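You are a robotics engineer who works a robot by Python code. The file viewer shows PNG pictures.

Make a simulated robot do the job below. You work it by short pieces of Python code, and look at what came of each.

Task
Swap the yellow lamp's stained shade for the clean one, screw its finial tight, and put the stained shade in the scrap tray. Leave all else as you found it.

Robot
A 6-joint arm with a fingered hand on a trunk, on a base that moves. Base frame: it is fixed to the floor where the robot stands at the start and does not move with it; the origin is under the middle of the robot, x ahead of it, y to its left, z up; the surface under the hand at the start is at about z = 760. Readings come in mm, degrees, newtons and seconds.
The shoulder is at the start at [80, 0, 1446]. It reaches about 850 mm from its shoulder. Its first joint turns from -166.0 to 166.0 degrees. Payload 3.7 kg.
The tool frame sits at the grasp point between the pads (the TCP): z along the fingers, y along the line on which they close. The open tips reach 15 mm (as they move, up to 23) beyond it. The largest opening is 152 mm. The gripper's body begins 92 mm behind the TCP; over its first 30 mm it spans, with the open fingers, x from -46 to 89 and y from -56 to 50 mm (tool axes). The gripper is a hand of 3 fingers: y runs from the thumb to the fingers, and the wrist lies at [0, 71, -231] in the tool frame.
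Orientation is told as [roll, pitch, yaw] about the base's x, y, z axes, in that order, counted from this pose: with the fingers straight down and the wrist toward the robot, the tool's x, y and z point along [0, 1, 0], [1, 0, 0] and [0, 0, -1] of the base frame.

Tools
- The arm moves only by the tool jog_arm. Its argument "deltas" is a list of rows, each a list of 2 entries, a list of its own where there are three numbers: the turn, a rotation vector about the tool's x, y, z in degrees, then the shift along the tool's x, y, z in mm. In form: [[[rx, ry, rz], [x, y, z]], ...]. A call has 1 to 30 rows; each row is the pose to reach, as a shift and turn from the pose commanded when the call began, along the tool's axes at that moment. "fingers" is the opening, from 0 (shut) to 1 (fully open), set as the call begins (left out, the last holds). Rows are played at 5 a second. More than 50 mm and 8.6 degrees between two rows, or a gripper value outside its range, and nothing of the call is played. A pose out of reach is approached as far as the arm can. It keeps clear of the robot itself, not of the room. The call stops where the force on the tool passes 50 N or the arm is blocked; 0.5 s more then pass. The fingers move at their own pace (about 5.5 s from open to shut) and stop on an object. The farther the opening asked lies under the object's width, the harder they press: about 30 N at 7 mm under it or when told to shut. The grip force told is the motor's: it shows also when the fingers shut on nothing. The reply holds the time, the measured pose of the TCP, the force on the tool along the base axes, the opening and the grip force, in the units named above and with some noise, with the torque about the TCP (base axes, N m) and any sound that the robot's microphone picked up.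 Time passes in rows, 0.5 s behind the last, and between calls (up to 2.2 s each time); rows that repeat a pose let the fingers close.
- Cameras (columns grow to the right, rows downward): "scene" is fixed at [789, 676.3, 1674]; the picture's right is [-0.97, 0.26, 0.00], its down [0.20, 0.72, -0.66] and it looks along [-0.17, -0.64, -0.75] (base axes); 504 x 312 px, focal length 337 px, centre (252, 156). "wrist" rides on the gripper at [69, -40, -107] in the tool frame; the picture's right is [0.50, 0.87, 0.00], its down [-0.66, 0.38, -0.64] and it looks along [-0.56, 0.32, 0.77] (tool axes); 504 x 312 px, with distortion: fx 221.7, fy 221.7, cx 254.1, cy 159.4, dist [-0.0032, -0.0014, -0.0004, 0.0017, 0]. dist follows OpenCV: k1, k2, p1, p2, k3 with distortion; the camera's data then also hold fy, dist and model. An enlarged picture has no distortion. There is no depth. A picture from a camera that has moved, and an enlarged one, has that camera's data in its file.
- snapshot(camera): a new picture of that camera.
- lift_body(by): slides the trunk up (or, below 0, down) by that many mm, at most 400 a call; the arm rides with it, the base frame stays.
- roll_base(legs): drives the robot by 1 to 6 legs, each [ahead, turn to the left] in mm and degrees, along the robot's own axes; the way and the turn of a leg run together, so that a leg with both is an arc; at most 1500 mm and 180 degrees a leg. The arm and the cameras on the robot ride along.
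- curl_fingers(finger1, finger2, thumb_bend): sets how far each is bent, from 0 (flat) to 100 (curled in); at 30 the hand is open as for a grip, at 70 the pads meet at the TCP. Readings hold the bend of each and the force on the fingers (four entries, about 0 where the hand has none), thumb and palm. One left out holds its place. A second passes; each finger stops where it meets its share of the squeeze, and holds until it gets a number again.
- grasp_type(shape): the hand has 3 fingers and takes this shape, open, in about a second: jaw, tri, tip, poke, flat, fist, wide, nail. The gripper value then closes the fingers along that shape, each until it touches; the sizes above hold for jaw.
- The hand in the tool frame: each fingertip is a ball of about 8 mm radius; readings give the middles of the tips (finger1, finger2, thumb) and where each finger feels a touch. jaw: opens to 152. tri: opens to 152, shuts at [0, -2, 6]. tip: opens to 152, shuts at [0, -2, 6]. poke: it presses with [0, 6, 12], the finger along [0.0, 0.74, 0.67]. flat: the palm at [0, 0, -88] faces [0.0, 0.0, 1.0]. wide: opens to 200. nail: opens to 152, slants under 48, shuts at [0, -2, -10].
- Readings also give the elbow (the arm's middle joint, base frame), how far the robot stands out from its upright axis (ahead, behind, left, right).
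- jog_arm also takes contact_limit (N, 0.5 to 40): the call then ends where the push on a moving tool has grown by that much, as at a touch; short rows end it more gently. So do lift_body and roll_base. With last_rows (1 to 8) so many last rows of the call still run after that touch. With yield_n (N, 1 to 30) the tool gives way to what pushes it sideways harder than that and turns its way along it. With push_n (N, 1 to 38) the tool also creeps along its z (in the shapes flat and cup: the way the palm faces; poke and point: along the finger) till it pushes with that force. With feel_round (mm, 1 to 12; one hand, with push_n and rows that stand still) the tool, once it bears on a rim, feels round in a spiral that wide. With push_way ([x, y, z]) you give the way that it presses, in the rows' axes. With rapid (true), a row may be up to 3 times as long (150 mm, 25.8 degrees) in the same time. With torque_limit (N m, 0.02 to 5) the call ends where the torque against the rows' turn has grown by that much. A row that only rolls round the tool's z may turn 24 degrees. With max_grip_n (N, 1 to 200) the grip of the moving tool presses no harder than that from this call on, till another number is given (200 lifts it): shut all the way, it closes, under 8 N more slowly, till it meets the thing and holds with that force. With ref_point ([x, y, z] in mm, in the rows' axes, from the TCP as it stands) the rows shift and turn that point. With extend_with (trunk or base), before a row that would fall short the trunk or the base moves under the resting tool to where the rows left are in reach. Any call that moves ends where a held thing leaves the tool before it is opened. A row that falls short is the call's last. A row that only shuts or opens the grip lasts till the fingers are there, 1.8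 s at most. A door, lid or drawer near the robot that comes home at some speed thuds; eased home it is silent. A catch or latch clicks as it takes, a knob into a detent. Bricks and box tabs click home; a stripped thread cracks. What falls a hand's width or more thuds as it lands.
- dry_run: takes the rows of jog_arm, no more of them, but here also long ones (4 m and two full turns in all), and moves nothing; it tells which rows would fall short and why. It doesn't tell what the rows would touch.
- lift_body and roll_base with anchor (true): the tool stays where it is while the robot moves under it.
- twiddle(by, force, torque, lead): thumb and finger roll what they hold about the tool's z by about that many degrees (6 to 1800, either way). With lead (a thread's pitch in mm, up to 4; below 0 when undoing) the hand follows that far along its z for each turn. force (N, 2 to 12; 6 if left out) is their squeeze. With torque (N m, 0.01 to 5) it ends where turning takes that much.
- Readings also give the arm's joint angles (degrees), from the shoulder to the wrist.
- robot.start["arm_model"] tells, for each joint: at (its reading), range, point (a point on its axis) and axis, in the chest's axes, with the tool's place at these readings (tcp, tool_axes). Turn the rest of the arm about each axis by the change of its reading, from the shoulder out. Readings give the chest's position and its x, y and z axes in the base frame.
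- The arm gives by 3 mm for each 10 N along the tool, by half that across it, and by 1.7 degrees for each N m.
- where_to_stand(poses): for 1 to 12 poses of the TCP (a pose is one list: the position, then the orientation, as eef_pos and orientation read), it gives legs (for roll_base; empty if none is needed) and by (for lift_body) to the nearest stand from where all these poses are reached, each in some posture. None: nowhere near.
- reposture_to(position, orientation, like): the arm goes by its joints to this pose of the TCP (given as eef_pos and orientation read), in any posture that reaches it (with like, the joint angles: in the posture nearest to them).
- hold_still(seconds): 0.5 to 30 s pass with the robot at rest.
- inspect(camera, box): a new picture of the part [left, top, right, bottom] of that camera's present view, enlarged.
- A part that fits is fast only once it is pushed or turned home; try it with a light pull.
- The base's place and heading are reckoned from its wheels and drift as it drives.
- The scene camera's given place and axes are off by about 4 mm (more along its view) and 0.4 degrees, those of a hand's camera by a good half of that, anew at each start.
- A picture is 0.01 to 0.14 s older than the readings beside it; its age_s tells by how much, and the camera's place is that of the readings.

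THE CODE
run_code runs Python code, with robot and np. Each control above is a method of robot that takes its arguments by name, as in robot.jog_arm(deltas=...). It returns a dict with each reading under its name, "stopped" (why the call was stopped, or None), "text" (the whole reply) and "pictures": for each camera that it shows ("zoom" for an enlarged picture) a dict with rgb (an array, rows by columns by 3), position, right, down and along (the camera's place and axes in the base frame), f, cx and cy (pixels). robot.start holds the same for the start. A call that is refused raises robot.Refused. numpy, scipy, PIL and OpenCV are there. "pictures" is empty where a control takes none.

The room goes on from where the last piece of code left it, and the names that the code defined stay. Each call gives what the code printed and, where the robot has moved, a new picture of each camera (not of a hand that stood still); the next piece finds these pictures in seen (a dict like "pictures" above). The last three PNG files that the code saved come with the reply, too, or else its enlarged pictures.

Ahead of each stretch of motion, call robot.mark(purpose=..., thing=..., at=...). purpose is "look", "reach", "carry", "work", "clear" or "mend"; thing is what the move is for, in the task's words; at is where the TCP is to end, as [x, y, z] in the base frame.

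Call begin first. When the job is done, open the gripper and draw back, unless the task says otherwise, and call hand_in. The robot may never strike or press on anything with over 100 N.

Request:
begin()

```text
The code runs in /workdir/runs/start0.
clock: 0.0
eef_pos: [537.8, 26.5, 922.5]
orientation: [0.0, -0.1, -0.1]
ft_force: [0.5, -0.4, 0.2]
wrist_torque: [-0.03, 0.0, -0.01]
opening: 151.8
gripper_force: 0.1
shape: jaw
bend: [30.0, 30.0, 30.0]
finger forces: [0.0, 0.0, 0.0, 0.1, 0.0, 0.0]
fingertips: [[72.9, 41.6, 6.3], [-72.9, 42.2, 5.9], [0.4, -84.1, 5.8]]
joint angles: [-2.9, 50.2, 0.0, 25.0, 2.1, -115.2, 3.1]
elbow: [362.5, 13.7, 1251.4]
trunk travel left (down, up): [-806.0, 34.0]
robot x, y, heading: [1.3, -1.4, 0.1]
stands out: [660.0, 268.0, 304.0, 304.0]
chest position: [-0.8, -0.4, 1445.4]
chest axes: [[1.0, 0.0, 0.0], [0.0, 1.0, 0.0], [0.0, 0.0, 1.0]]
at 0 s; pictures: scene, wrist
```

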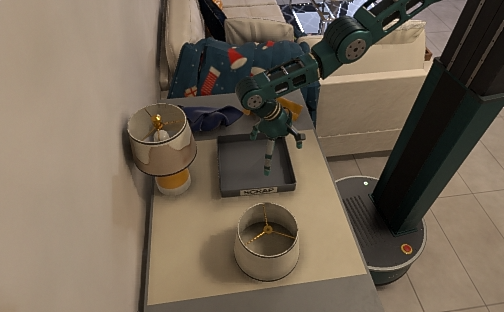

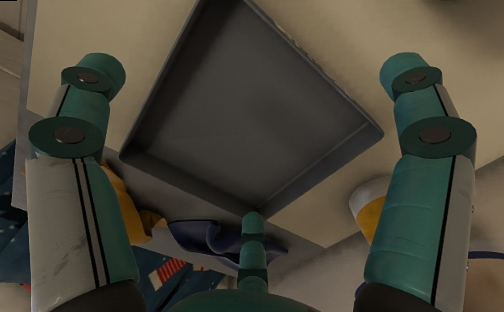

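```python
print(robot.start.keys())
print(robot.start['text'])
print(robot.start['arm_model'])
for k,v in robot.start['pictures'].items():
    print(k,{a:b for a,b in v.items() if a!='rgb'})
from PIL import Image
def zoom(cam,box,name=None):
    r=robot.inspect(camera=cam,box=box)
    p=r['pictures']['zoom']
    if name: Image.fromarray(p['rgb']).save(name)
    return p
z1=zoom('scene',[105,92,225,202],'z1.png')
z2=zoom('scene',[215,192,325,292],'z2.png')
z3=zoom('scene',[195,115,315,205],'z3.png')
for p in (z1,z2,z3): print(p['rgb'].shape,{a:b for a,b in p.items() if a!='rgb'})
```

```text
dict_keys(['stopped', 'text', 'clock', 'eef_pos', 'orientation', 'ft_force', 'wrist_torque', 'opening', 'gripper_force', 'shape', 'bend', 'finger forces', 'fingertips', 'joint angles', 'elbow', 'trunk travel left (down, up)', 'robot x, y, heading', 'stands out', 'chest position', 'chest axes', 'pictures', 'arm_model'])
clock: 0.0
eef_pos: [537.8, 26.5, 922.5]
orientation: [0.0, -0.1, -0.1]
ft_force: [0.5, -0.4, 0.2]
wrist_torque: [-0.03, 0.0, -0.01]
opening: 151.8
gripper_force: 0.1
shape: jaw
bend: [30.0, 30.0, 30.0]
finger forces: [0.0, 0.0, 0.0, 0.1, 0.0, 0.0]
fingertips: [[72.9, 41.6, 6.3], [-72.9, 42.2, 5.9], [0.4, -84.1, 5.8]]
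joint angles: [-2.9, 50.2, 0.0, 25.0, 2.1, -115.2, 3.1]
elbow: [362.5, 13.7, 1251.4]
trunk travel left (down, up): [-806.0, 34.0]
robot x, y, heading: [1.3, -1.4, 0.1]
stands out: [660.0, 268.0, 304.0, 304.0]
chest position: [-0.8, -0.4, 1445.4]
chest axes: [[1.0, 0.0, 0.0], [0.0, 1.0, 0.0], [0.0, 0.0, 1.0]]
{'at': [-2.92, 50.2, 0.0, 25.02, 2.07, -115.17, 3.12], 'range': [[-164.0, 164.0], [-66.0, 124.0], [0.0, 0.0], [2.0, 147.0], [-164.0, 164.0], [-115.0, 55.0], [-172.0, 172.0]], 'point': [[79.9, 0.0, 98.3], [79.9, 0.0, 0.1], [158.5, 4.0, -65.5], [364.2, 14.5, -191.5], [436.2, 18.2, -246.7], [608.0, 26.9, -292.1], [563.0, 26.9, -345.8]], 'axis': [[0.0, 0.0, -1.0], [0.051, -0.9987, 0.0], [0.0, 0.0, 0.0], [0.051, -0.9987, 0.0], [0.9657, 0.0493, -0.2551], [0.0417, -0.9985, -0.035], [-0.6427, 0.0, -0.7661]], 'slides': [False, False, False, False, False, False, False], 'tcp': [537.3, 26.9, -522.7], 'tool_axes': [[0.0, 1.0, 0.0], [1.0, 0.0, 0.0001], [0.0001, 0.0, -1.0]]}
scene {'position': array([ 789. ,  676.3, 1674. ]), 'right': array([-0.9651,  0.2619,  0.    ]), 'down': array([ 0.1966,  0.7245, -0.6606]), 'along': array([-0.173 , -0.6375, -0.7508]), 'f': 337.0, 'cx': 252.0, 'cy': 156.0, 'age_s': 0.087}
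wrist {'position': array([ 496.4,   96.3, 1030.6]), 'right': array([ 0.8666,  0.499 , -0.0014]), 'down': array([ 0.3825, -0.6624,  0.6442]), 'along': array([ 0.3205, -0.5587, -0.7649]), 'f': 221.7, 'cx': 254.1, 'cy': 159.4, 'fy': 221.7, 'dist': array([-0.0032, -0.0014, -0.0004,  0.0017,  0.    ]), 'model': 'radial', 'age_s': 0.075}
(312, 504, 3) {'position': array([ 789. ,  676.3, 1674. ]), 'right': array([-0.9651,  0.2619,  0.    ]), 'down': array([ 0.1966,  0.7245, -0.6606]), 'along': array([-0.173 , -0.6375, -0.7508]), 'f': 955.8, 'cx': 498.8, 'cy': 181.5, 'age_s': 0.087}
(312, 504, 3) {'position': array([ 789. ,  676.3, 1674. ]), 'right': array([-0.9651,  0.2619,  0.    ]), 'down': array([ 0.1966,  0.7245, -0.6606]), 'along': array([-0.173 , -0.6375, -0.7508]), 'f': 1051.4, 'cx': 195.8, 'cy': -112.3, 'age_s': 0.087}
(312, 504, 3) {'position': array([ 789. ,  676.3, 1674. ]), 'right': array([-0.9651,  0.2619,  0.    ]), 'down': array([ 0.1966,  0.7245, -0.6606]), 'along': array([-0.173 , -0.6375, -0.7508]), 'f': 1168.2, 'cx': 241.6, 'cy': 142.1, 'age_s': 0.087}
at 0 s; pictures: z1.png, z2.png, z3.png
```

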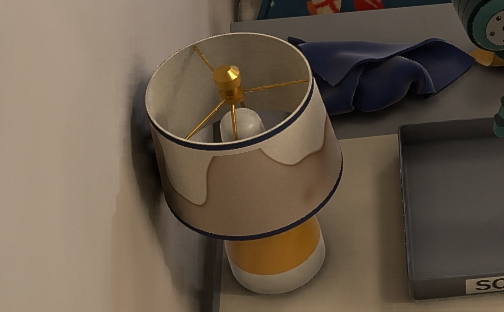

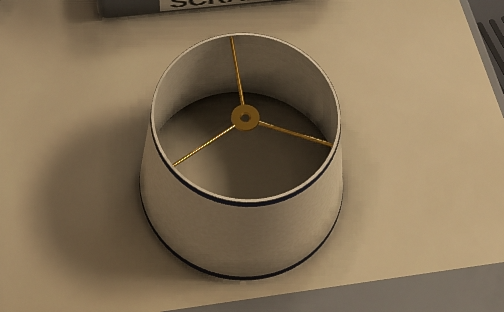

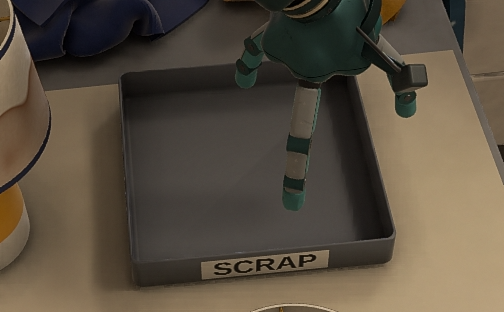

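```python
import cv2
def big(p,name,s=2):
    Image.fromarray(p['rgb']).resize((504*s,312*s),Image.LANCZOS).save(name)
z4=zoom('scene',[116,98,200,150]); big(z4,'z4.png')
z5=zoom('scene',[130,150,214,202]); big(z5,'z5.png')
z6=zoom('scene',[216,196,316,258]); big(z6,'z6.png')
for p in (z4,z5,z6): print(p['rgb'].shape,{a:b for a,b in p.items() if a in('f','cx','cy')})
```

```text
(312, 504, 3) {'f': 2021.8, 'cx': 816.0, 'cy': 348.0}
(312, 504, 3) {'f': 2021.8, 'cx': 732.0, 'cy': 36.0}
(312, 504, 3) {'f': 1695.7, 'cx': 181.5, 'cy': -201.3}
at 0 s; pictures: z4.png, z5.png, z6.png
```

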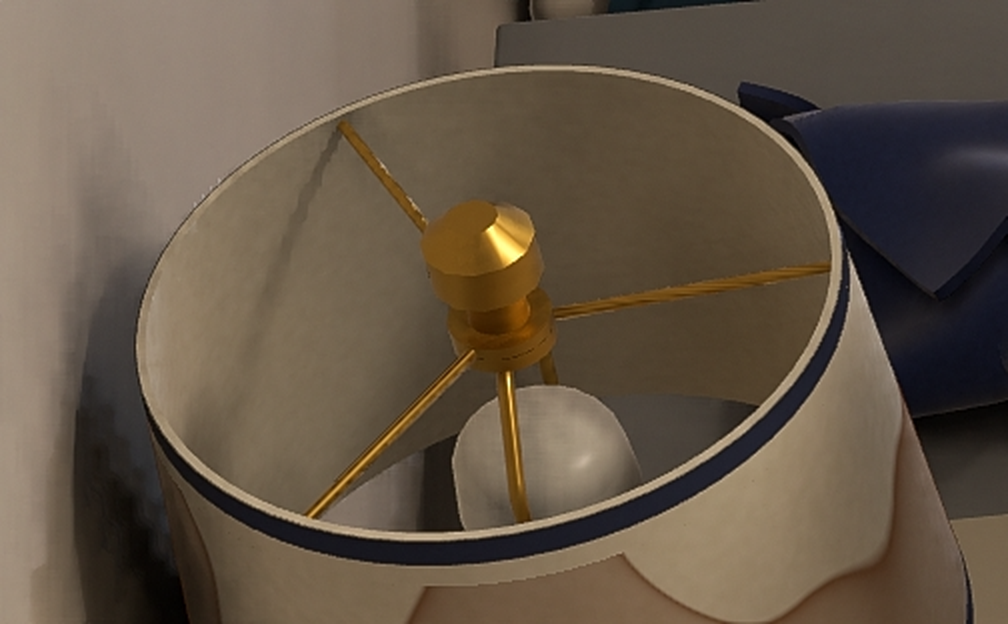

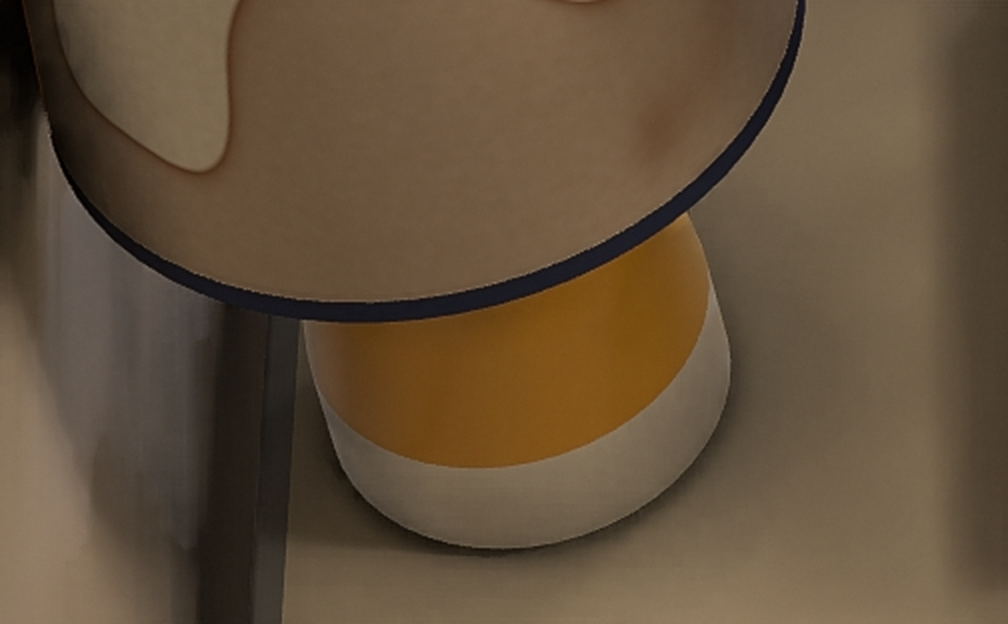

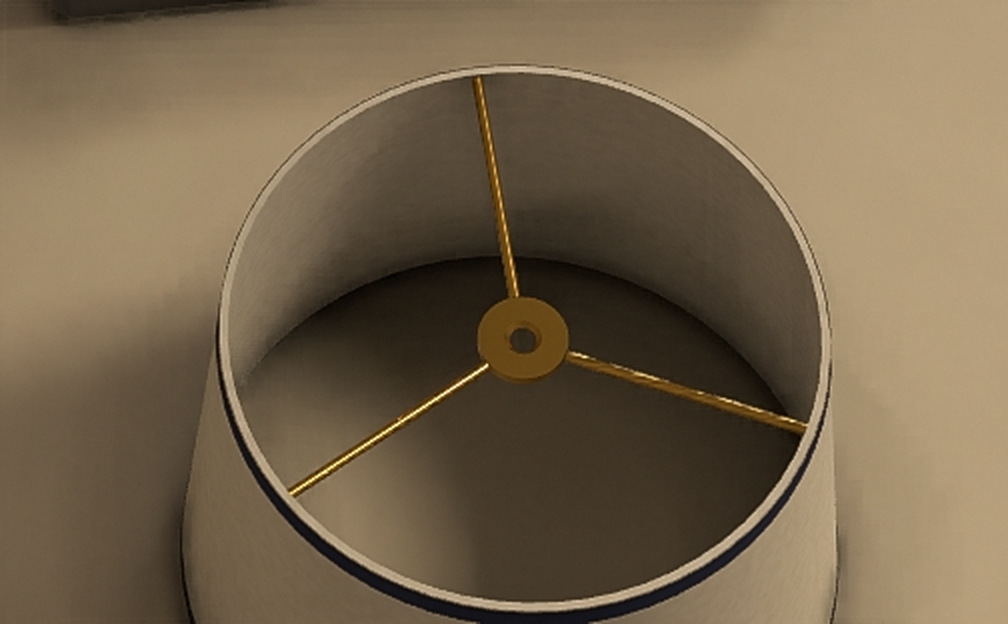

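```python
from scipy.optimize import least_squares
from scipy.spatial.transform import Rotation as Rot
np.set_printoptions(precision=2,suppress=True)
def ray(p,u,v):
    fy=p.get('fy',p['f'])
    x=(u-p['cx'])/p['f']; y=(v-p['cy'])/fy
    if p.get('dist') is not None:
        K=np.array([[p['f'],0,p['cx']],[0,fy,p['cy']],[0,0,1.]])
        x,y=cv2.undistortPoints(np.array([[[u,v]]],float),K,np.array(p['dist'],float))[0,0]
    d=np.array(p['right'])*x+np.array(p['down'])*y+np.array(p['along'])
    return d/np.linalg.norm(d)
def onz(p,u,v,z):
    d=ray(p,u,v); o=np.array(p['position']); return o+d*(z-o[2])/d[2]
def proj(p,P):
    P=np.atleast_2d(P)-np.array(p['position'])
    x=P@p['right'];y=P@p['down'];z=P@p['along']
    x=x/z;y=y/z
    if p.get('dist') is not None:
        k1,k2,p1,p2,k3=p['dist'];r2=x*x+y*y;k=1+k1*r2+k2*r2*r2
        x,y=x*k+2*p1*x*y+p2*(r2+2*x*x),y*k+p1*(r2+2*y*y)+2*p2*x*y
    return np.c_[p['cx']+p['f']*x,p['cy']+p.get('fy',p['f'])*y]
def circ(p,pts,z,s=2):
    Q=np.array([onz(p,u/s,v/s,z)[:2] for u,v in pts])
    r=least_squares(lambda a:np.linalg.norm(Q-a[:2],axis=1)-a[2],[*Q.mean(0),50])
    return r.x,np.abs(r.fun).max()
base=[(342,470),(380,515),(440,541),(500,548),(560,541),(630,512),(690,462),(722,410),(730,370)]
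print('base',circ(z5,base,760))
top=[(135,340),(150,275),(200,205),(270,150),(345,112),(440,77),(550,64),(650,75),(740,108),(810,165),(843,245),(825,320),(770,395),(690,460),(600,507),(520,531),(430,540),(330,528),(240,495),(170,440),(143,390)]
for z in (1040,1060,1080,1100,1120): print('top',z,circ(z4,top,z))
ct=[(219,320),(235,250),(280,175),(350,112),(430,77),(520,64),(620,77),(700,115),(770,175),(815,255),(831,345),(815,440),(760,525),(690,578),(610,606),(530,612),(440,598),(360,562),(285,497),(235,410)]
for z in (860,880,900): print('ctop',z,circ(z6,ct,z))
cb=[(140,195),(150,228),(175,257),(205,274),(242,281),(280,274),(312,255),(335,225),(343,195)]
print('cbot',circ(z2,cb,760,1))
sb=[(50,140),(80,205),(140,265),(220,303),(300,320),(380,323),(480,308),(580,275),(680,215),(750,145),(795,60),(805,10)]
for z in (920,940,960,980): print('sbot',z,circ(z5,sb,z))
for uv in [(134,287),(392,263)]: print('tray bottom',onz(z3,*uv,760))
for z in (790,800,810):
  print(z,[onz(z3,*uv,z) for uv in [(131,263),(396,237),(119,73)]])
w=robot.start['pictures']['wrist']
for z in (790,800,810):
  print(z,[onz(w,*uv,z) for uv in [(118,157),(385,134),(255,226)]])
s=robot.start['pictures']['scene']
for uv in [(147,305),(368,274),(314,130),(152,200),(385,311),(300,91),(158,102)]: print(uv,onz(s,*uv,760))
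```

```text
base (array([863.44, -56.14,  56.25]), np.float64(0.34362697817395826))
top 1040 (array([862.59, -50.65,  78.81]), np.float64(1.6722454241622557))
top 1060 (array([860.27, -27.72,  76.32]), np.float64(1.619493201627634))
top 1080 (array([857.95,  -4.79,  73.84]), np.float64(1.5667409563169912))
top 1100 (array([855.63,  18.15,  71.35]), np.float64(1.513988755809521))
top 1120 (array([853.31,  41.08,  68.86]), np.float64(1.461236536515841))
ctop 860 (array([626.71, 247.4 ,  82.33]), np.float64(1.0194493658353991))
ctop 880 (array([630.7 , 257.94,  80.3 ]), np.float64(0.9944014701715531))
ctop 900 (array([634.69, 268.48,  78.28]), np.float64(0.9693535744030584))
cbot (array([632.82, 259.78,  94.94]), np.float64(0.5902274281289834))
sbot 920 (array([862.29, -46.88,  94.16]), np.float64(0.43421046587340584))
sbot 940 (array([860.35, -27.7 ,  91.66]), np.float64(0.42269294562623827))
sbot 960 (array([858.4 ,  -8.52,  89.16]), np.float64(0.41117542862957634))
sbot 980 (array([856.46,  10.66,  86.67]), np.float64(0.3996579086484928))
tray bottom [723.45  48.75 760.  ]
tray bottom [480.04  86.28 760.  ]
790 [array([722.87,  42.5 , 790.  ]), array([476.28,  78.48, 790.  ]), array([ 685.48, -202.88,  790.  ])]
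800 [array([723.62,  49.67, 800.  ]), array([479.82,  85.25, 800.  ]), array([ 686.65, -192.93,  800.  ])]
810 [array([724.36,  56.84, 810.  ]), array([483.35,  92.01, 810.  ]), array([ 687.82, -182.98,  810.  ])]
790 [array([ 428.35, -171.89,  790.  ]), array([722.13,  42.16, 790.  ]), array([ 681.24, -222.05,  790.  ])]
800 [array([ 431.18, -160.74,  800.  ]), array([712.75,  44.41, 800.  ]), array([ 673.56, -208.82,  800.  ])]
810 [array([ 434.01, -149.6 ,  810.  ]), array([703.37,  46.66, 810.  ]), array([ 665.87, -195.59,  810.  ])]
(147, 305) [977.1  326.81 760.  ]
(368, 274) [382.9 403.  760. ]
(314, 130) [ 311.36 -166.36  760.  ]
(152, 200) [940.83  -1.38 760.  ]
(385, 311) [387.34 502.18 760.  ]
(300, 91) [ 278.21 -408.59  760.  ]
(158, 102) [ 880.68 -495.2   760.  ]
at 0 s; pictures: none, as the robot has not moved
```

```python
z7=zoom('scene',[300,150,504,312]); big(z7,'z7.png')
z8=zoom('scene',[0,0,504,312]); big(z8,'z8.png')
z9=zoom('wrist',[0,0,252,156]); big(z9,'z9.png')
ax=np.array([863.4,-56.1])
def zat(p,u,v,xy):
    d=ray(p,u,v);o=np.array(p['position']);t=(xy-o[:2])@d[:2]/(d[:2]@d[:2]);return o+t*d,t
for n,uv in dict(top=(473,217),headtop=(478,238),headbot=(486,270),neckbot=(498,314),hubtop=(500,318)).items():
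    print(n,zat(z4,uv[0]/2,uv[1]/2,ax))
for yaw in (0,45,90,135,160,180,-45,-90,-135,-160):
    r=robot.where_to_stand(poses=[[863,-56,1055,0,0,yaw],[863,-56,1190,0,0,yaw],[632,260,880,0,0,yaw],[580,-62,880,0,0,yaw]])
    print(yaw,r['text'])
```

```text
top (array([ 862.7 ,  -56.17, 1056.98]), np.float64(960.5486902671063))
headtop (array([ 862.92,  -56.15, 1050.66]), np.float64(964.6203662082551))
headbot (array([ 863.17,  -56.12, 1040.88]), np.float64(970.9700772505885))
neckbot (array([ 863.32,  -56.11, 1027.1 ]), np.float64(980.0095149223558))
hubtop (array([ 863.13,  -56.13, 1025.77]), np.float64(980.8907512498747))
0 legs: None
by: None
45 legs: None
by: None
90 legs: [[0.0, 38.7], [480.2, 0.0], [0.0, -38.7]]
by: 0.0
135 legs: [[0.0, 14.0], [309.2, 0.0], [0.0, -14.0]]
by: 0.0
160 legs: [[225.0, 0.0]]
by: -100.0
180 legs: [[0.0, 14.0], [309.2, 0.0], [0.0, -14.0]]
by: 0.0
-45 legs: None
by: None
-90 legs: None
by: None
-135 legs: [[0.0, -14.0], [309.2, 0.0], [0.0, 29.0]]
by: 0.0
-160 legs: [[0.0, 14.0], [309.2, 0.0], [0.0, -14.0]]
by: 0.0
at 0 s; pictures: scene, wrist, z7.png, z8.png, z9.png
```

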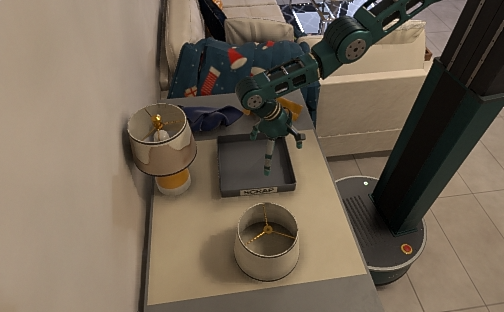

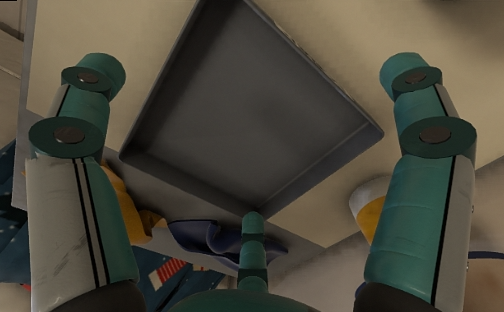

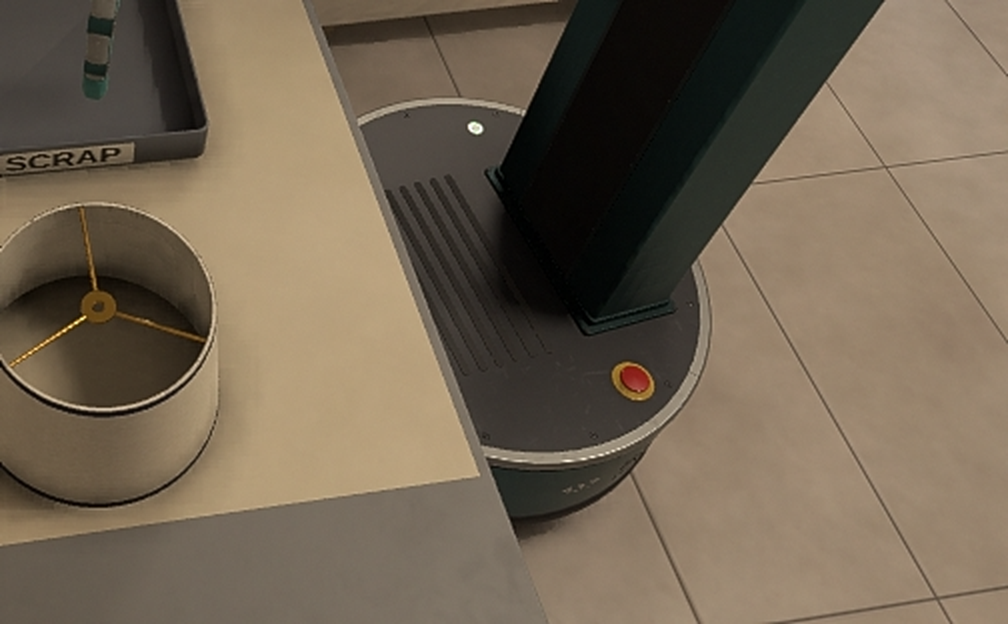

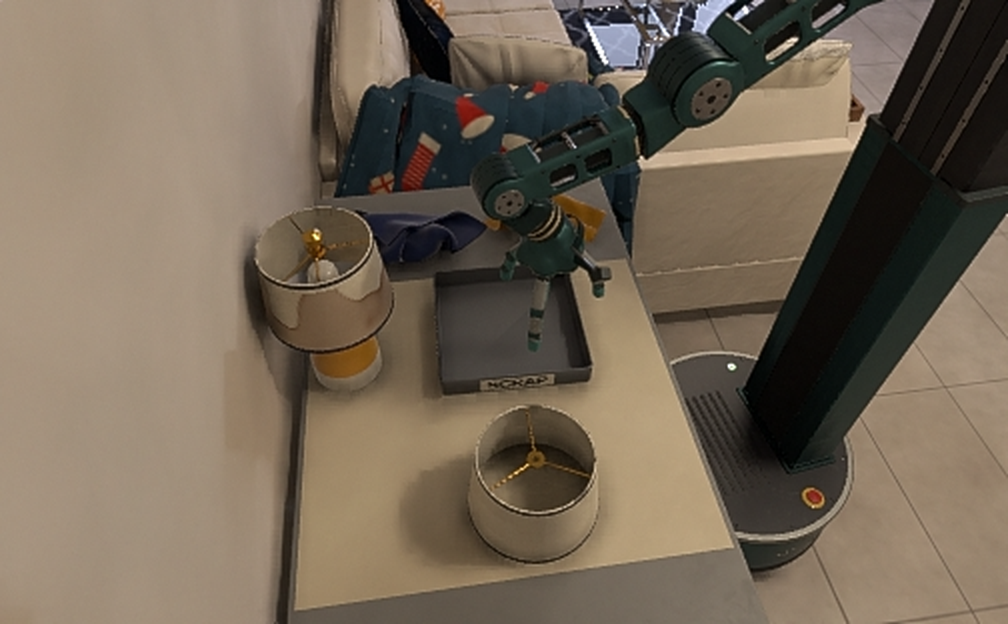

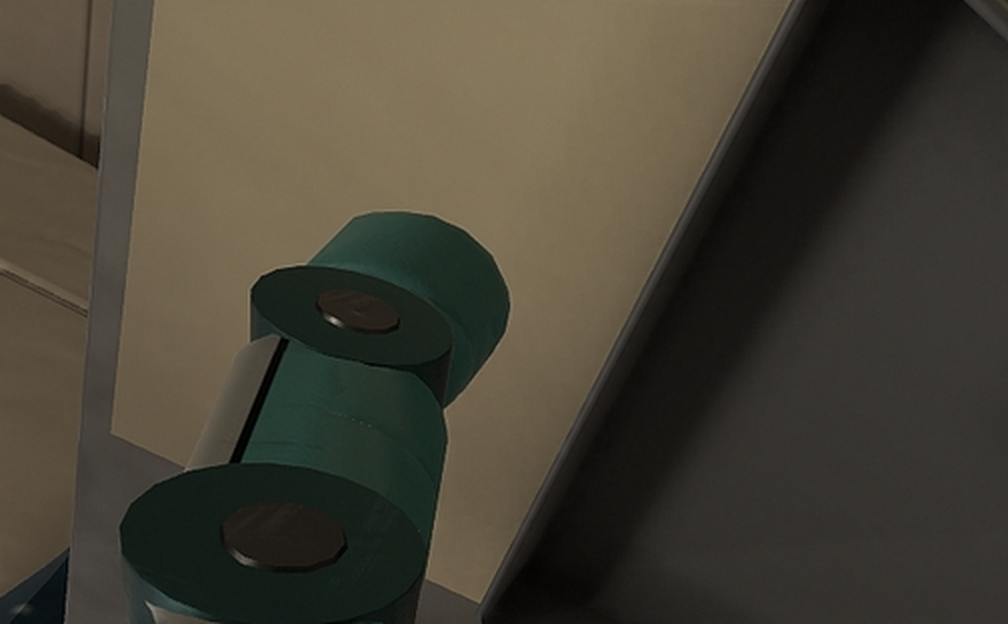

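```python
am=robot.start['arm_model']
AT=np.array(am['at']);PT=np.array(am['point']);AX=np.array(am['axis']);RG=np.array(am['range'])
IDX=[0,1,3,4,5,6]
R0=np.array([[0,1,0],[1,0,0],[0,0,-1.]]).T
def fk(q,full=False):
    R=np.eye(3);t=np.zeros(3);pts=[]
    for i in range(7):
        pts.append(R@PT[i]+t)
        if i==2: continue
        a=AX[i]/np.linalg.norm(AX[i])
        Ri=Rot.from_rotvec(a*np.radians(q[i]-AT[i])).as_matrix()
        ti=PT[i]-Ri@PT[i]
        t=R@ti+t;R=R@Ri
    p=R@np.array(am['tcp'])+t;Rt=R@np.array(am['tool_axes']).T
    return (p,Rt,np.array(pts)) if full else (p,Rt)
def RofO(o): return Rot.from_euler('xyz',o,degrees=True).as_matrix()@R0
def OofR(R): return Rot.from_matrix(R@R0.T).as_euler('xyz',degrees=True)
def ik(p,R,chest,q0,hd=0):
    Rc=Rot.from_euler('z',hd,degrees=True).as_matrix()
    pc=Rc.T@(np.array(p,float)-chest);Rr=Rc.T@R
    def res(x):
        q=np.zeros(7);q[IDX]=x;a,b=fk(q)
        return np.r_[a-pc,300*Rot.from_matrix(b@Rr.T).as_rotvec()]
    x0=np.clip(np.array(q0,float)[IDX],RG[IDX,0]+.01,RG[IDX,1]-.01)
    r=least_squares(res,x0,bounds=(RG[IDX,0],RG[IDX,1]),max_nfev=60)
    q=np.zeros(7);q[IDX]=r.x
    return q,np.linalg.norm(r.fun)
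def allik(p,R,chest):
    out=[]
    for j4 in (-120,-40,40,120):
      for j5 in (-70,30):
        for j6 in (-120,0,120):
            q,e=ik(p,R,chest,[0,50,0,50,j4,j5,j6])
            if e<1 and not any(np.abs(q-o).max()<3 for o in out): out.append(q)
    return out
for z in (200,250,300):
    print(z,[onz(z7,u/2,v/2,z)[:2] for u,v in [(360,120),(440,98),(520,108),(700,265),(712,330),(660,425),(560,466),(485,464),(487,172),(585,333),(676,312)]])
for dx in (150,200,250):
  for yaw in (90,120,140,160,-120,-150):
    print(dx,yaw,allik([863,-56,1045],RofO([0,0,yaw]),np.array([dx,0,1400.])))
```

```text
200 [array([  55.38, -278.73]), array([ -72.41, -285.07]), array([-174.5 , -238.58]), array([-272.04,   54.15]), array([-231.84,  139.74]), array([-98.31, 232.53]), array([ 42.3, 246.1]), array([125.36, 221.09]), array([ -75.49, -150.69]), array([-76.18, 101.79]), array([-202.79,  105.85])]
250 [array([  80.26, -246.34]), array([ -43.19, -252.46]), array([-141.82, -207.55]), array([-236.05,   75.25]), array([-197.21,  157.94]), array([-68.21, 247.58]), array([ 67.63, 260.7 ]), array([147.87, 236.53]), array([ -46.16, -122.64]), array([-46.83, 121.27]), array([-169.14,  125.2 ])]
300 [array([ 105.15, -213.94]), array([ -13.97, -219.85]), array([-109.14, -176.51]), array([-200.06,   96.36]), array([-162.58,  176.15]), array([-38.12, 262.64]), array([ 92.96, 275.29]), array([170.38, 251.97]), array([-16.84, -94.59]), array([-17.48, 140.76]), array([-135.5 ,  144.55])]
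150 90 []
150 120 []
150 140 [array([   1.04,   60.85,    0.  ,   39.18,  -25.66,  -68.98, -138.44])]
150 160 [array([   3.21,   57.01,    0.  ,   47.55,  -11.71,  -66.24, -162.21])]
150 -120 []
150 -150 [array([  9.08,  60.88,   0.  ,  39.13,  25.72, -69.01, 138.32])]
200 90 [array([ -1.45,  62.63,   0.  ,  35.27, -40.35, -96.98, -93.99])]
200 120 [array([  -0.56,   51.91,    0.  ,   58.5 ,  -34.06,  -88.34, -125.26])]
200 140 [array([   1.14,   47.92,    0.  ,   66.93,  -24.02,  -82.41, -144.94])]
200 160 [array([   3.52,   45.73,    0.  ,   71.51,  -10.73,  -78.62, -165.09])]
200 -120 [array([ 12.08,  54.95,   0.  ,  52.01,  37.73, -91.97, 114.4 ])]
200 -150 [array([  9.93,  48.07,   0.  ,  66.63,  24.57, -82.66, 143.99])]
250 90 [array([  -1.59,   48.78,    0.  ,   65.11,  -42.83, -109.07, -104.77])]
250 120 [array([  -0.61,   42.23,    0.  ,   78.74,  -34.37,  -97.11, -131.16])]
250 140 [array([   1.25,   39.17,    0.  ,   84.97,  -23.73,  -90.87, -148.8 ])]
250 160 [array([   3.89,   37.42,    0.  ,   88.51,  -10.29,  -87.12, -167.  ])]
250 -120 [array([  13.26,   44.59,    0.  ,   73.89,   38.94, -101.69,  120.73])]
250 -150 [array([ 10.96,  39.42,   0.  ,  84.48,  24.92, -91.4 , 147.03])]
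at 0 s; pictures: none, as the robot has not moved
```

```python
from scipy.interpolate import CubicSpline, PchipInterpolator
state={'r':robot.start}
def upd(r,show=True):
    state['r']=r
    if show:
        print({k:r.get(k) for k in ('stopped','clock','eef_pos','orientation','ft_force','wrist_torque','opening','gripper_force','finger forces','fingertips','joint angles','chest position')})
        ex=[l for l in r['text'].split('\n') if l.split(':')[0] not in robot.start.keys()]
        if ex: print(ex)
    return r
def cur():
    r=state['r'];return np.array(r['eef_pos'],float),RofO(r['orientation'])
def rows_of(poses,p0=None,Rc=None):
    if p0 is None: p0,Rc=cur()
    return [[list(map(float,np.degrees(Rot.from_matrix(Rc.T@R).as_rotvec()))),list(map(float,Rc.T@(np.array(p)-p0)))] for p,R in poses]
def prof(n,a=0.25):
    t=(np.arange(n*20)+.5)/(n*20);v=np.minimum(1,np.minimum(t,1-t)/a);s=np.cumsum(v);s/=s[-1]
    return s[19::20]
def path(wps,step=30,astep=8.0,nmin=3):
    # wps: list of [x,y,z,yaw]; starts at the present pose
    p0,Rc=cur();y0=OofR(Rc)[2]
    W=np.array([[*p0,y0]]+[list(w) for w in wps],float)
    d=np.maximum(np.linalg.norm(np.diff(W[:,:3],axis=0),axis=1)/step,np.abs(np.diff(W[:,3]))/astep)
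    u=np.r_[0,np.cumsum(d)];f=PchipInterpolator(u,W)
    uu=np.linspace(0,u[-1],600);X=f(uu)
    dd=np.maximum(np.linalg.norm(np.diff(X[:,:3],axis=0),axis=1)/step,np.abs(np.diff(X[:,3]))/astep)
    L=np.r_[0,np.cumsum(dd)];n=int(min(30,max(nmin,np.ceil(L[-1]/0.75))))
    X=f(np.interp(prof(n)*L[-1],L,uu))
    return [(x[:3],RofO([0,0,x[3]])) for x in X]
def check(poses,chest=None):
    q=np.array(state['r']['joint angles']);chest=np.array(state['r']['chest position']) if chest is None else chest
    for p,R in poses:
        q,e=ik(p,R,chest,q,state['r']['robot x, y, heading'][2]);print(p,round(OofR(R)[2]),q,round(e,1))
for dx in (200,230):
 for zs in (1445,1400):
  print('--',dx,zs)
  for P in ([863,-56,1020,-150],[863,-56,1175,-150],[770,140,787,-135],[580,-62,875,-150],[640,-62,1175,-150],[632,260,870,-115],[700,150,1175,-130]):
    print(P,*ik(P[:3],RofO([0,0,P[3]]),np.array([dx,0,zs]),[10,48,0,66,24,-82,144]))
ps=path([[560,10,960,-60],[600,-40,1130,-150]])
check(ps)
print(robot.dry_run(deltas=rows_of(ps))['text'])
```

```text
-- 200 1445
[863, -56, 1020, -150] [  9.93  45.12   0.    57.18  25.79 -71.44 138.58] 3.131980999038458e-13
[863, -56, 1175, -150] [  9.93  54.8    0.    71.96  24.41 -93.66 148.99] 4.521655280619339e-13
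[770, 140, 787, -135] [-11.68  40.28   0.    13.48  50.52 -26.88 106.04] 11.851281258325916
[580, -62, 875, -150] [ 22.17  -6.88   0.   105.27  31.9  -73.85 125.56] 1.8553296907546646e-13
[640, -62, 1175, -150] [  18.89   23.67    0.    130.6    34.97 -115.    158.51] 46.4361122585243
[632, 260, 870, -115] [-31.3   13.52   0.    79.58  24.19 -60.49 140.46] 6.642235420865303e-14
[700, 150, 1175, -130] [ -14.34   36.51    0.    114.99   24.45 -115.    162.13] 0.9683142162062667
-- 200 1400
[863, -56, 1020, -150] [  9.93  46.69   0.    63.87  24.86 -78.91 142.24] 1.483573840717665e-13
[863, -56, 1175, -150] [  9.93  59.43   0.    72.53  24.64 -98.38 151.15] 1.3957342768132576e-11
[770, 140, 787, -135] [-11.56  31.76   0.    41.06  31.7  -42.39 128.64] 3.2968217281404084e-13
[580, -62, 875, -150] [ 22.17  -6.13   0.   114.36  30.82 -82.26 130.79] 1.7784089473190172e-13
[640, -62, 1175, -150] [  20.5    27.76    0.    130.63   39.01 -115.    161.9 ] 75.32265482403281
[632, 260, 870, -115] [-31.3   13.56   0.    89.29  22.38 -69.46 144.71] 2.641459260179338e-13
[700, 150, 1175, -130] [ -13.87   40.9     0.    113.36   26.03 -115.    163.95] 28.185122933349007
-- 230 1445
[863, -56, 1020, -150] [ 10.52  38.74   0.    69.76  25.35 -77.27 140.82] 1.5977393122650866e-13
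[863, -56, 1175, -150] [ 10.52  50.15   0.    82.69  25.04 -99.37 151.13] 4.932868937201067e-12
[770, 140, 787, -135] [-12.38  30.46   0.    32.26  38.68 -33.67 120.2 ] 1.3086589575559066e-11
[580, -62, 875, -150] [ 24.99 -11.48   0.   109.53  33.01 -75.06 122.92] 2.8527778081305543e-13
[640, -62, 1175, -150] [  21.02   18.42    0.    137.13   36.9  -115.    158.43] 57.90489433618307
[632, 260, 870, -115] [-33.84   9.01   0.    85.82  22.33 -61.08 143.91] 3.022278395360524e-13
[700, 150, 1175, -130] [ -15.33   32.2     0.    121.16   24.4  -115.    163.72] 15.79560935017261
-- 230 1400
[863, -56, 1020, -150] [ 10.52  40.98   0.    75.46  24.8  -84.48 144.23] 4.754650668753881e-13
[863, -56, 1175, -150] [  10.52   55.09    0.     83.21   25.52 -104.3   153.51] 2.0902403851163623e-11
[770, 140, 787, -135] [-12.38  23.75   0.    55.27  28.1  -47.37 134.  ] 2.617224727603993e-13
[580, -62, 875, -150] [ 24.99 -10.77   0.   118.72  32.   -83.42 128.34] 3.8964436215243514e-13
[640, -62, 1175, -150] [  23.2    22.46    0.    137.62   41.88 -115.    162.27] 87.59895122978325
[632, 260, 870, -115] [-33.84   9.28   0.    95.23  20.71 -70.1  147.81] 2.7963603677468407e-13
[700, 150, 1175, -130] [ -14.63   36.37    0.    120.08   26.42 -115.    165.69] 44.37519786510308
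[538.02  26.39 922.58] -1 [  -2.69   51.54    0.     22.06    2.47 -113.54    3.69] 0.0
[538.68  26.07 922.89] -3 [  -2.39   51.89    0.     21.37    3.59 -113.11    5.36] 0.0
[539.78  25.48 923.59] -6 [  -1.9    52.25    0.     20.74    5.46 -112.64    8.14] 0.0
[541.34  24.59 924.94] -10 [  -1.21   52.23    0.     21.11    8.07 -112.56   12.09] 0.0
[543.38  23.32 927.29] -16 [  -0.33   51.49    0.     23.3    11.47 -113.19   17.37] 0.0
[545.91  21.6  930.96] -23 [   0.74   50.1     0.     27.17   15.64 -114.24   24.15] 0.0
[548.83  19.43 936.05] -31 [   1.91   48.5     0.     31.71   20.28 -115.     32.11] 0.2
[551.83  17.05 941.99] -39 [   3.05   47.09    0.     35.88   24.71 -115.     40.22] 1.0
[554.9   14.48 948.54] -47 [   4.14   45.17    0.     41.32   28.95 -115.     48.74] 0.6
[558.03  11.75 955.54] -55 [   5.16   43.34    0.     46.63   32.72 -114.38   57.26] 0.0
[561.23   8.88 962.91] -63 [   6.09   41.84    0.     51.21   35.86 -112.94   65.52] 0.0
[564.5    5.72 971.65] -71 [   6.93   40.42    0.     55.87   38.38 -111.22   73.76] 0.0
[567.82   2.27 981.98] -79 [   7.69   39.16    0.     60.56   40.22 -109.32   81.98] 0.0
[571.2   -1.48 993.81] -87 [   8.35   38.09    0.     65.17   41.33 -107.3    90.15] 0.0
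[ 574.64   -5.51 1007.07] -95 [   8.9    37.26    0.     69.65   41.66 -105.26   98.28] 0.0
[ 578.15   -9.81 1021.67] -103 [   9.33   36.71    0.     73.92   41.22 -103.31  106.36] 0.0
[ 581.71  -14.37 1037.52] -111 [   9.63   36.48    0.     77.93   40.   -101.54  114.39] 0.0
[ 585.34  -19.18 1054.54] -119 [   9.81   36.58    0.     81.62   38.03 -100.07  122.36] 0.0
[ 589.01  -24.21 1072.55] -127 [  9.87  37.06   0.    84.92  35.36 -99.01 130.2 ] 0.0
[ 592.31  -28.84 1089.31] -134 [  9.81  37.81   0.    87.48  32.46 -98.45 137.02] 0.0
[ 595.05  -32.76 1103.57] -140 [  9.71  38.66   0.    89.29  29.76 -98.29 142.48] 0.0
[ 597.2   -35.89 1114.97] -144 [  9.58  39.46   0.    90.51  27.46 -98.36 146.64] 0.0
[ 598.75  -38.16 1123.27] -147 [  9.47  40.12   0.    91.28  25.74 -98.51 149.54] 0.0
[ 599.69  -39.54 1128.31] -149 [  9.4   40.55   0.    91.69  24.66 -98.64 151.26] 0.0
[ 600.  -40. 1130.] -150 [  9.38  40.69   0.    91.82  24.3  -98.68 151.83] 0.0
every row is in reach
fingertips at the last pose, as now bent (base frame): [[600.0, -124.0, 1124.0], [527.0, 3.0, 1124.0], [673.0, 3.0, 1124.0]]
at 0 s; pictures: scene, wrist
```

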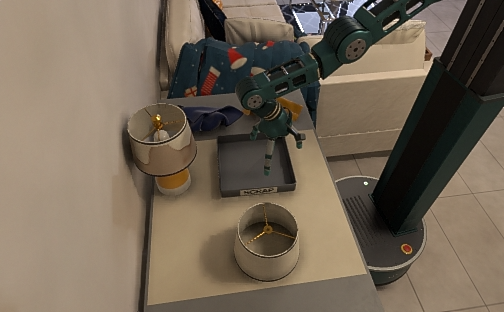

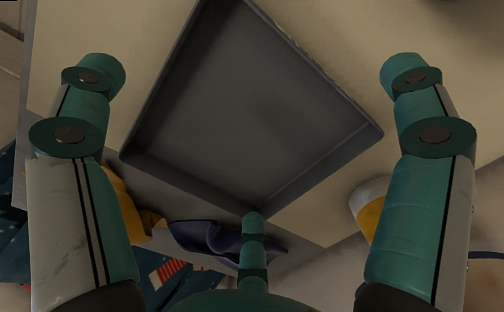

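```python
robot.mark(purpose='reach',thing='finial',at=[863,-56,1054])
upd(robot.grasp_type(shape='tip'))
ps=path([[568,10,958,-60],[620,-50,1120,-150]])
r=upd(robot.jog_arm(deltas=rows_of(ps),fingers=0.42))
```

```text
{'stopped': None, 'clock': 0.9, 'eef_pos': [537.8, 26.5, 922.6], 'orientation': [0.0, -0.1, -0.1], 'ft_force': [-0.8, 0.2, 0.6], 'wrist_torque': [0.01, 0.01, -0.01], 'opening': 151.8, 'gripper_force': 0.1, 'finger forces': [0.1, 0.0, 0.1, 0.0, 0.0, 0.0], 'fingertips': [[72.9, 41.6, 6.3], [-72.9, 42.2, 5.9], [0.4, -84.1, 5.8]], 'joint angles': [-2.9, 50.2, 0.0, 25.0, 2.1, -115.2, 3.1], 'chest position': [-0.8, -0.4, 1445.4]}
{'stopped': None, 'clock': 6.3, 'eef_pos': [620.1, -49.5, 1120.5], 'orientation': [-0.2, -0.2, -149.8], 'ft_force': [0.4, -0.1, -0.6], 'wrist_torque': [0.01, 0.0, 0.03], 'opening': 62.7, 'gripper_force': 0.1, 'finger forces': [0.0, 0.0, 0.0, 0.1, 0.0, 0.1], 'fingertips': [[35.0, 20.4, 6.0], [-34.1, 19.8, 6.4], [0.2, -40.6, 5.7]], 'joint angles': [10.1, 43.0, 0.0, 84.4, 24.7, -94.4, 149.2], 'chest position': [-0.8, -0.5, 1445.4]}
["joints allow a turn about the tool's z of: [20.0, -50.0]"]
at 6 s; pictures: scene, wrist
```

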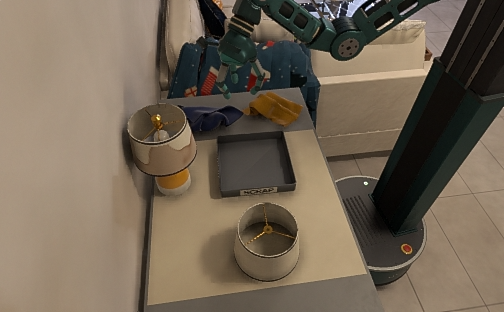

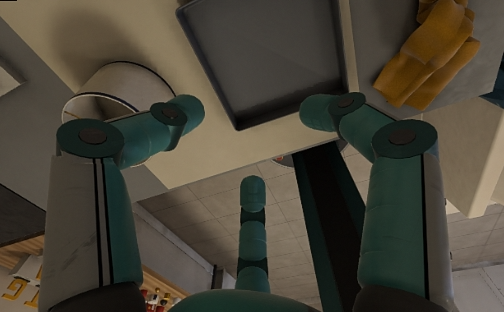

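```python
wA=seen['wrist']; sA=seen['scene']
r=upd(robot.roll_base(legs=[[210,0]]))
print(r['text'])
```

```text
{'stopped': None, 'clock': 8.4, 'eef_pos': [834.0, -47.0, 1118.0], 'orientation': [-0.3, -0.1, -149.6], 'ft_force': [0.7, 0.2, 0.0], 'wrist_torque': [0.0, 0.03, 0.0], 'opening': 62.7, 'gripper_force': 0.1, 'finger forces': [0.0, 0.0, 0.1, 0.0, 0.1, 0.0], 'fingertips': [[35.0, 20.4, 6.0], [-34.1, 19.8, 6.4], [0.2, -40.6, 5.7]], 'joint angles': [10.1, 42.9, 0.0, 84.4, 24.7, -94.4, 149.2], 'chest position': [214.2, 0.9, 1445.8]}
clock: 8.4
eef_pos: [834.0, -47.0, 1118.0]
orientation: [-0.3, -0.1, -149.6]
ft_force: [0.7, 0.2, 0.0]
wrist_torque: [0.0, 0.03, 0.0]
opening: 62.7
gripper_force: 0.1
shape: tip
bend: [53.0, 53.0, 53.0]
finger forces: [0.0, 0.0, 0.1, 0.0, 0.1, 0.0]
fingertips: [[35.0, 20.4, 6.0], [-34.1, 19.8, 6.4], [0.2, -40.6, 5.7]]
joint angles: [10.1, 42.9, 0.0, 84.4, 24.7, -94.4, 149.2]
elbow: [545.0, -44.4, 1220.7]
trunk travel left (down, up): [-806.0, 34.0]
robot x, y, heading: [211.2, 0.3, -0.1]
stands out: [721.0, 268.0, 304.0, 304.0]
chest position: [214.2, 0.9, 1445.8]
chest axes: [[1.0, 0.0033, -0.0023], [-0.0033, 1.0, 0.0], [0.0023, 0.0, 1.0]]
at 8 s; pictures: scene, wrist
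```

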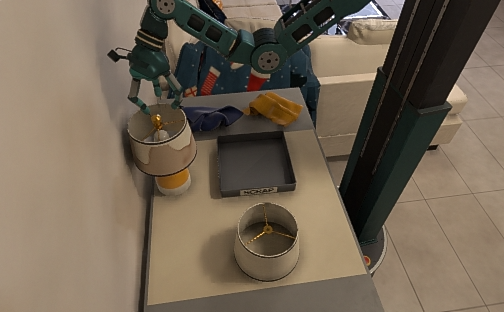

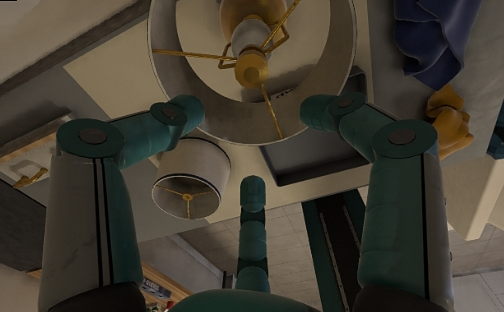

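```python
r=robot.snapshot(camera='wrist'); print(r['text']); wB=r['pictures']['wrist']
a=zoom('wrist',[202,35,302,97]); big(a,'a.png')
b=zoom('scene',[85,35,245,135]); big(b,'b.png')
c=zoom('wrist',[130,0,382,156]); big(c,'c.png')
print({k:v for k,v in a.items() if k!='rgb'})
print(proj(a,[[863.4,-56.1,1057],[863.4,-56.1,1050]])*2)
print('cam in b',proj(b,a['position'])*2)
p,R=cur()
print('tips in b',proj(b,[p+R@np.array(t) for t in state['r']['fingertips']])*2)
```

```text
taken
{'position': array([ 906.4,  -86.6, 1225.4]), 'right': array([-0.49, -0.87,  0.  ]), 'down': array([-0.66,  0.38,  0.65]), 'along': array([-0.56,  0.32, -0.76]), 'f': 1113.8, 'cx': 263.3, 'cy': 625.9, 'age_s': 0.071}
[[453.64 305.  ]
 [455.94 274.95]]
cam in b [[226.72 143.96]]
tips in b [[478.49 350.98]
 [575.86 424.71]
 [404.7  454.32]]
at 8 s; pictures: a.png, b.png, c.png
```

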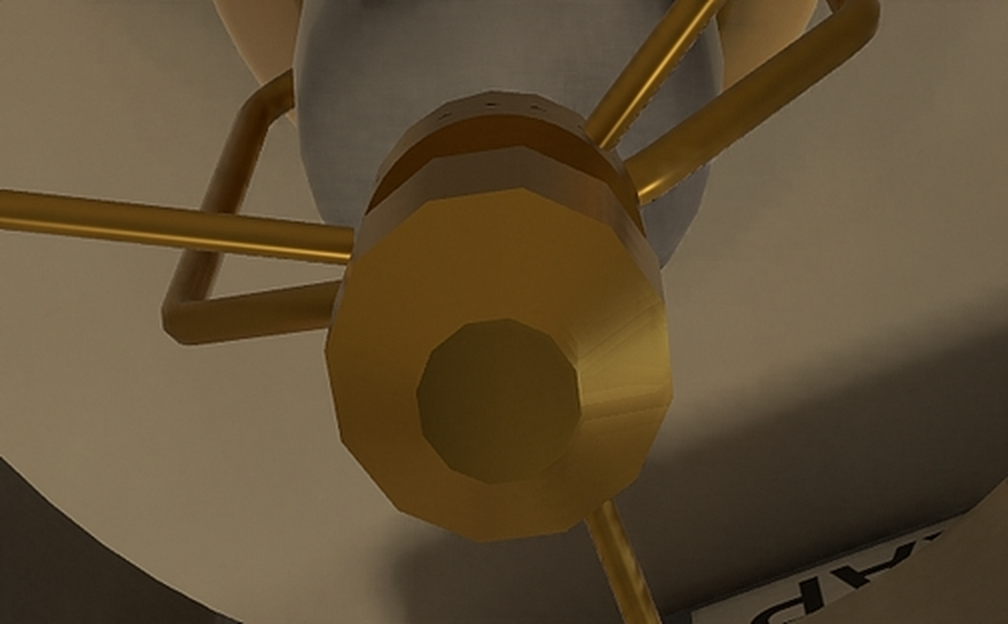

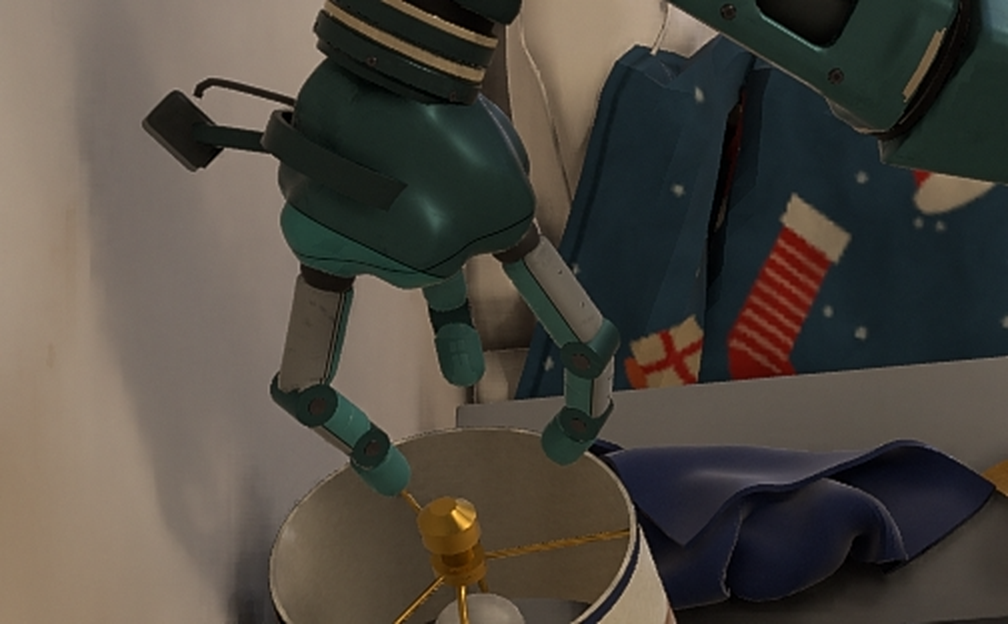

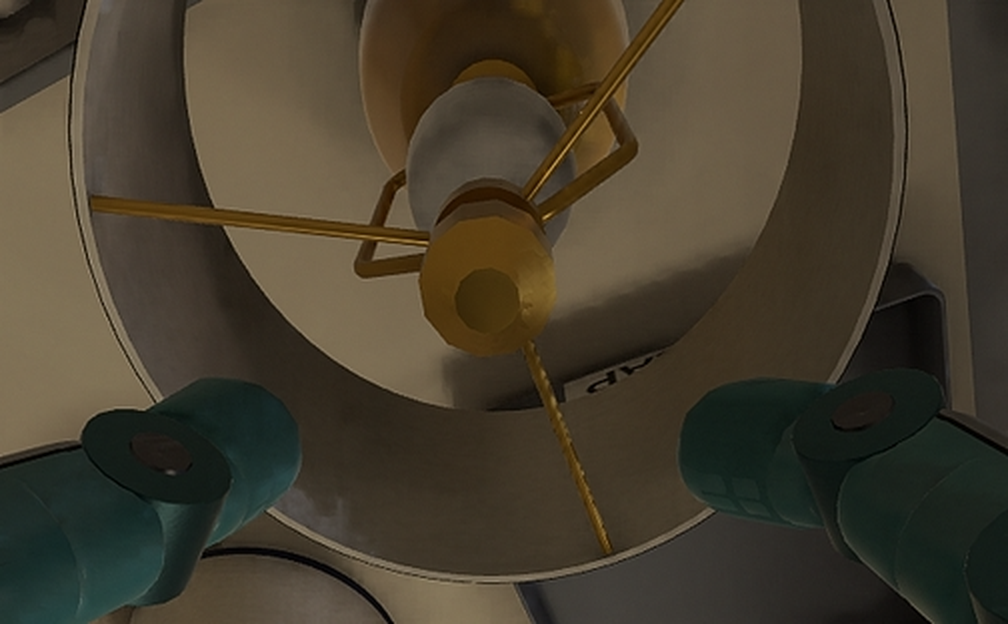

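```python
def tri(obs):
    A=np.zeros((3,3));B=np.zeros(3)
    for p,u,v in obs:
        d=ray(p,u,v);M=np.eye(3)-np.outer(d,d);A+=M;B+=M@p['position']
    X=np.linalg.solve(A,B)
    return X,[round(float(np.linalg.norm(np.cross(X-p['position'],ray(p,u,v)))),2) for p,u,v in obs]
def draw(p,name,pts=(),circles=(),s=2,gain=1.0):
    im=np.array(Image.fromarray(p['rgb']).resize((504*s,312*s),Image.LANCZOS))
    im=np.clip(im*gain,0,255).astype(np.uint8).copy()
    for P in pts:
        u,v=proj(p,P)[0]*s;cv2.drawMarker(im,(int(round(u)),int(round(v))),(255,0,0),cv2.MARKER_CROSS,12,1)
    for C,rad in circles:
        th=np.linspace(0,2*np.pi,73);Q=np.array(C)+np.c_[rad*np.cos(th),rad*np.sin(th),0*th]
        ok=((Q-p['position'])@p['along'])>10
        for u,v in proj(p,Q[ok])*s: cv2.circle(im,(int(round(u)),int(round(v))),1,(0,255,0),-1)
    Image.fromarray(im).save(name)
d=zoom('scene',[116,80,200,132])
p,R=cur();tips=[p+R@np.array(t) for t in state['r']['fingertips']]
draw(d,'d.png',tips,gain=1.6)
print(proj(d,tips)*2)
e=zoom('wrist',[142,80,366,219]);draw(e,'e.png',tips,gain=2)
print(proj(e,tips)*2)
f=zoom('wrist',[140,165,240,227]);draw(f,'f.png',gain=1.6)
```

```text
[[539.17 135.09]
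 [726.39 276.86]
 [397.27 333.81]]
[[791.38 153.93]
 [514.32 473.76]
 [240.4  153.09]]
at 8 s; pictures: d.png, e.png, f.png
```

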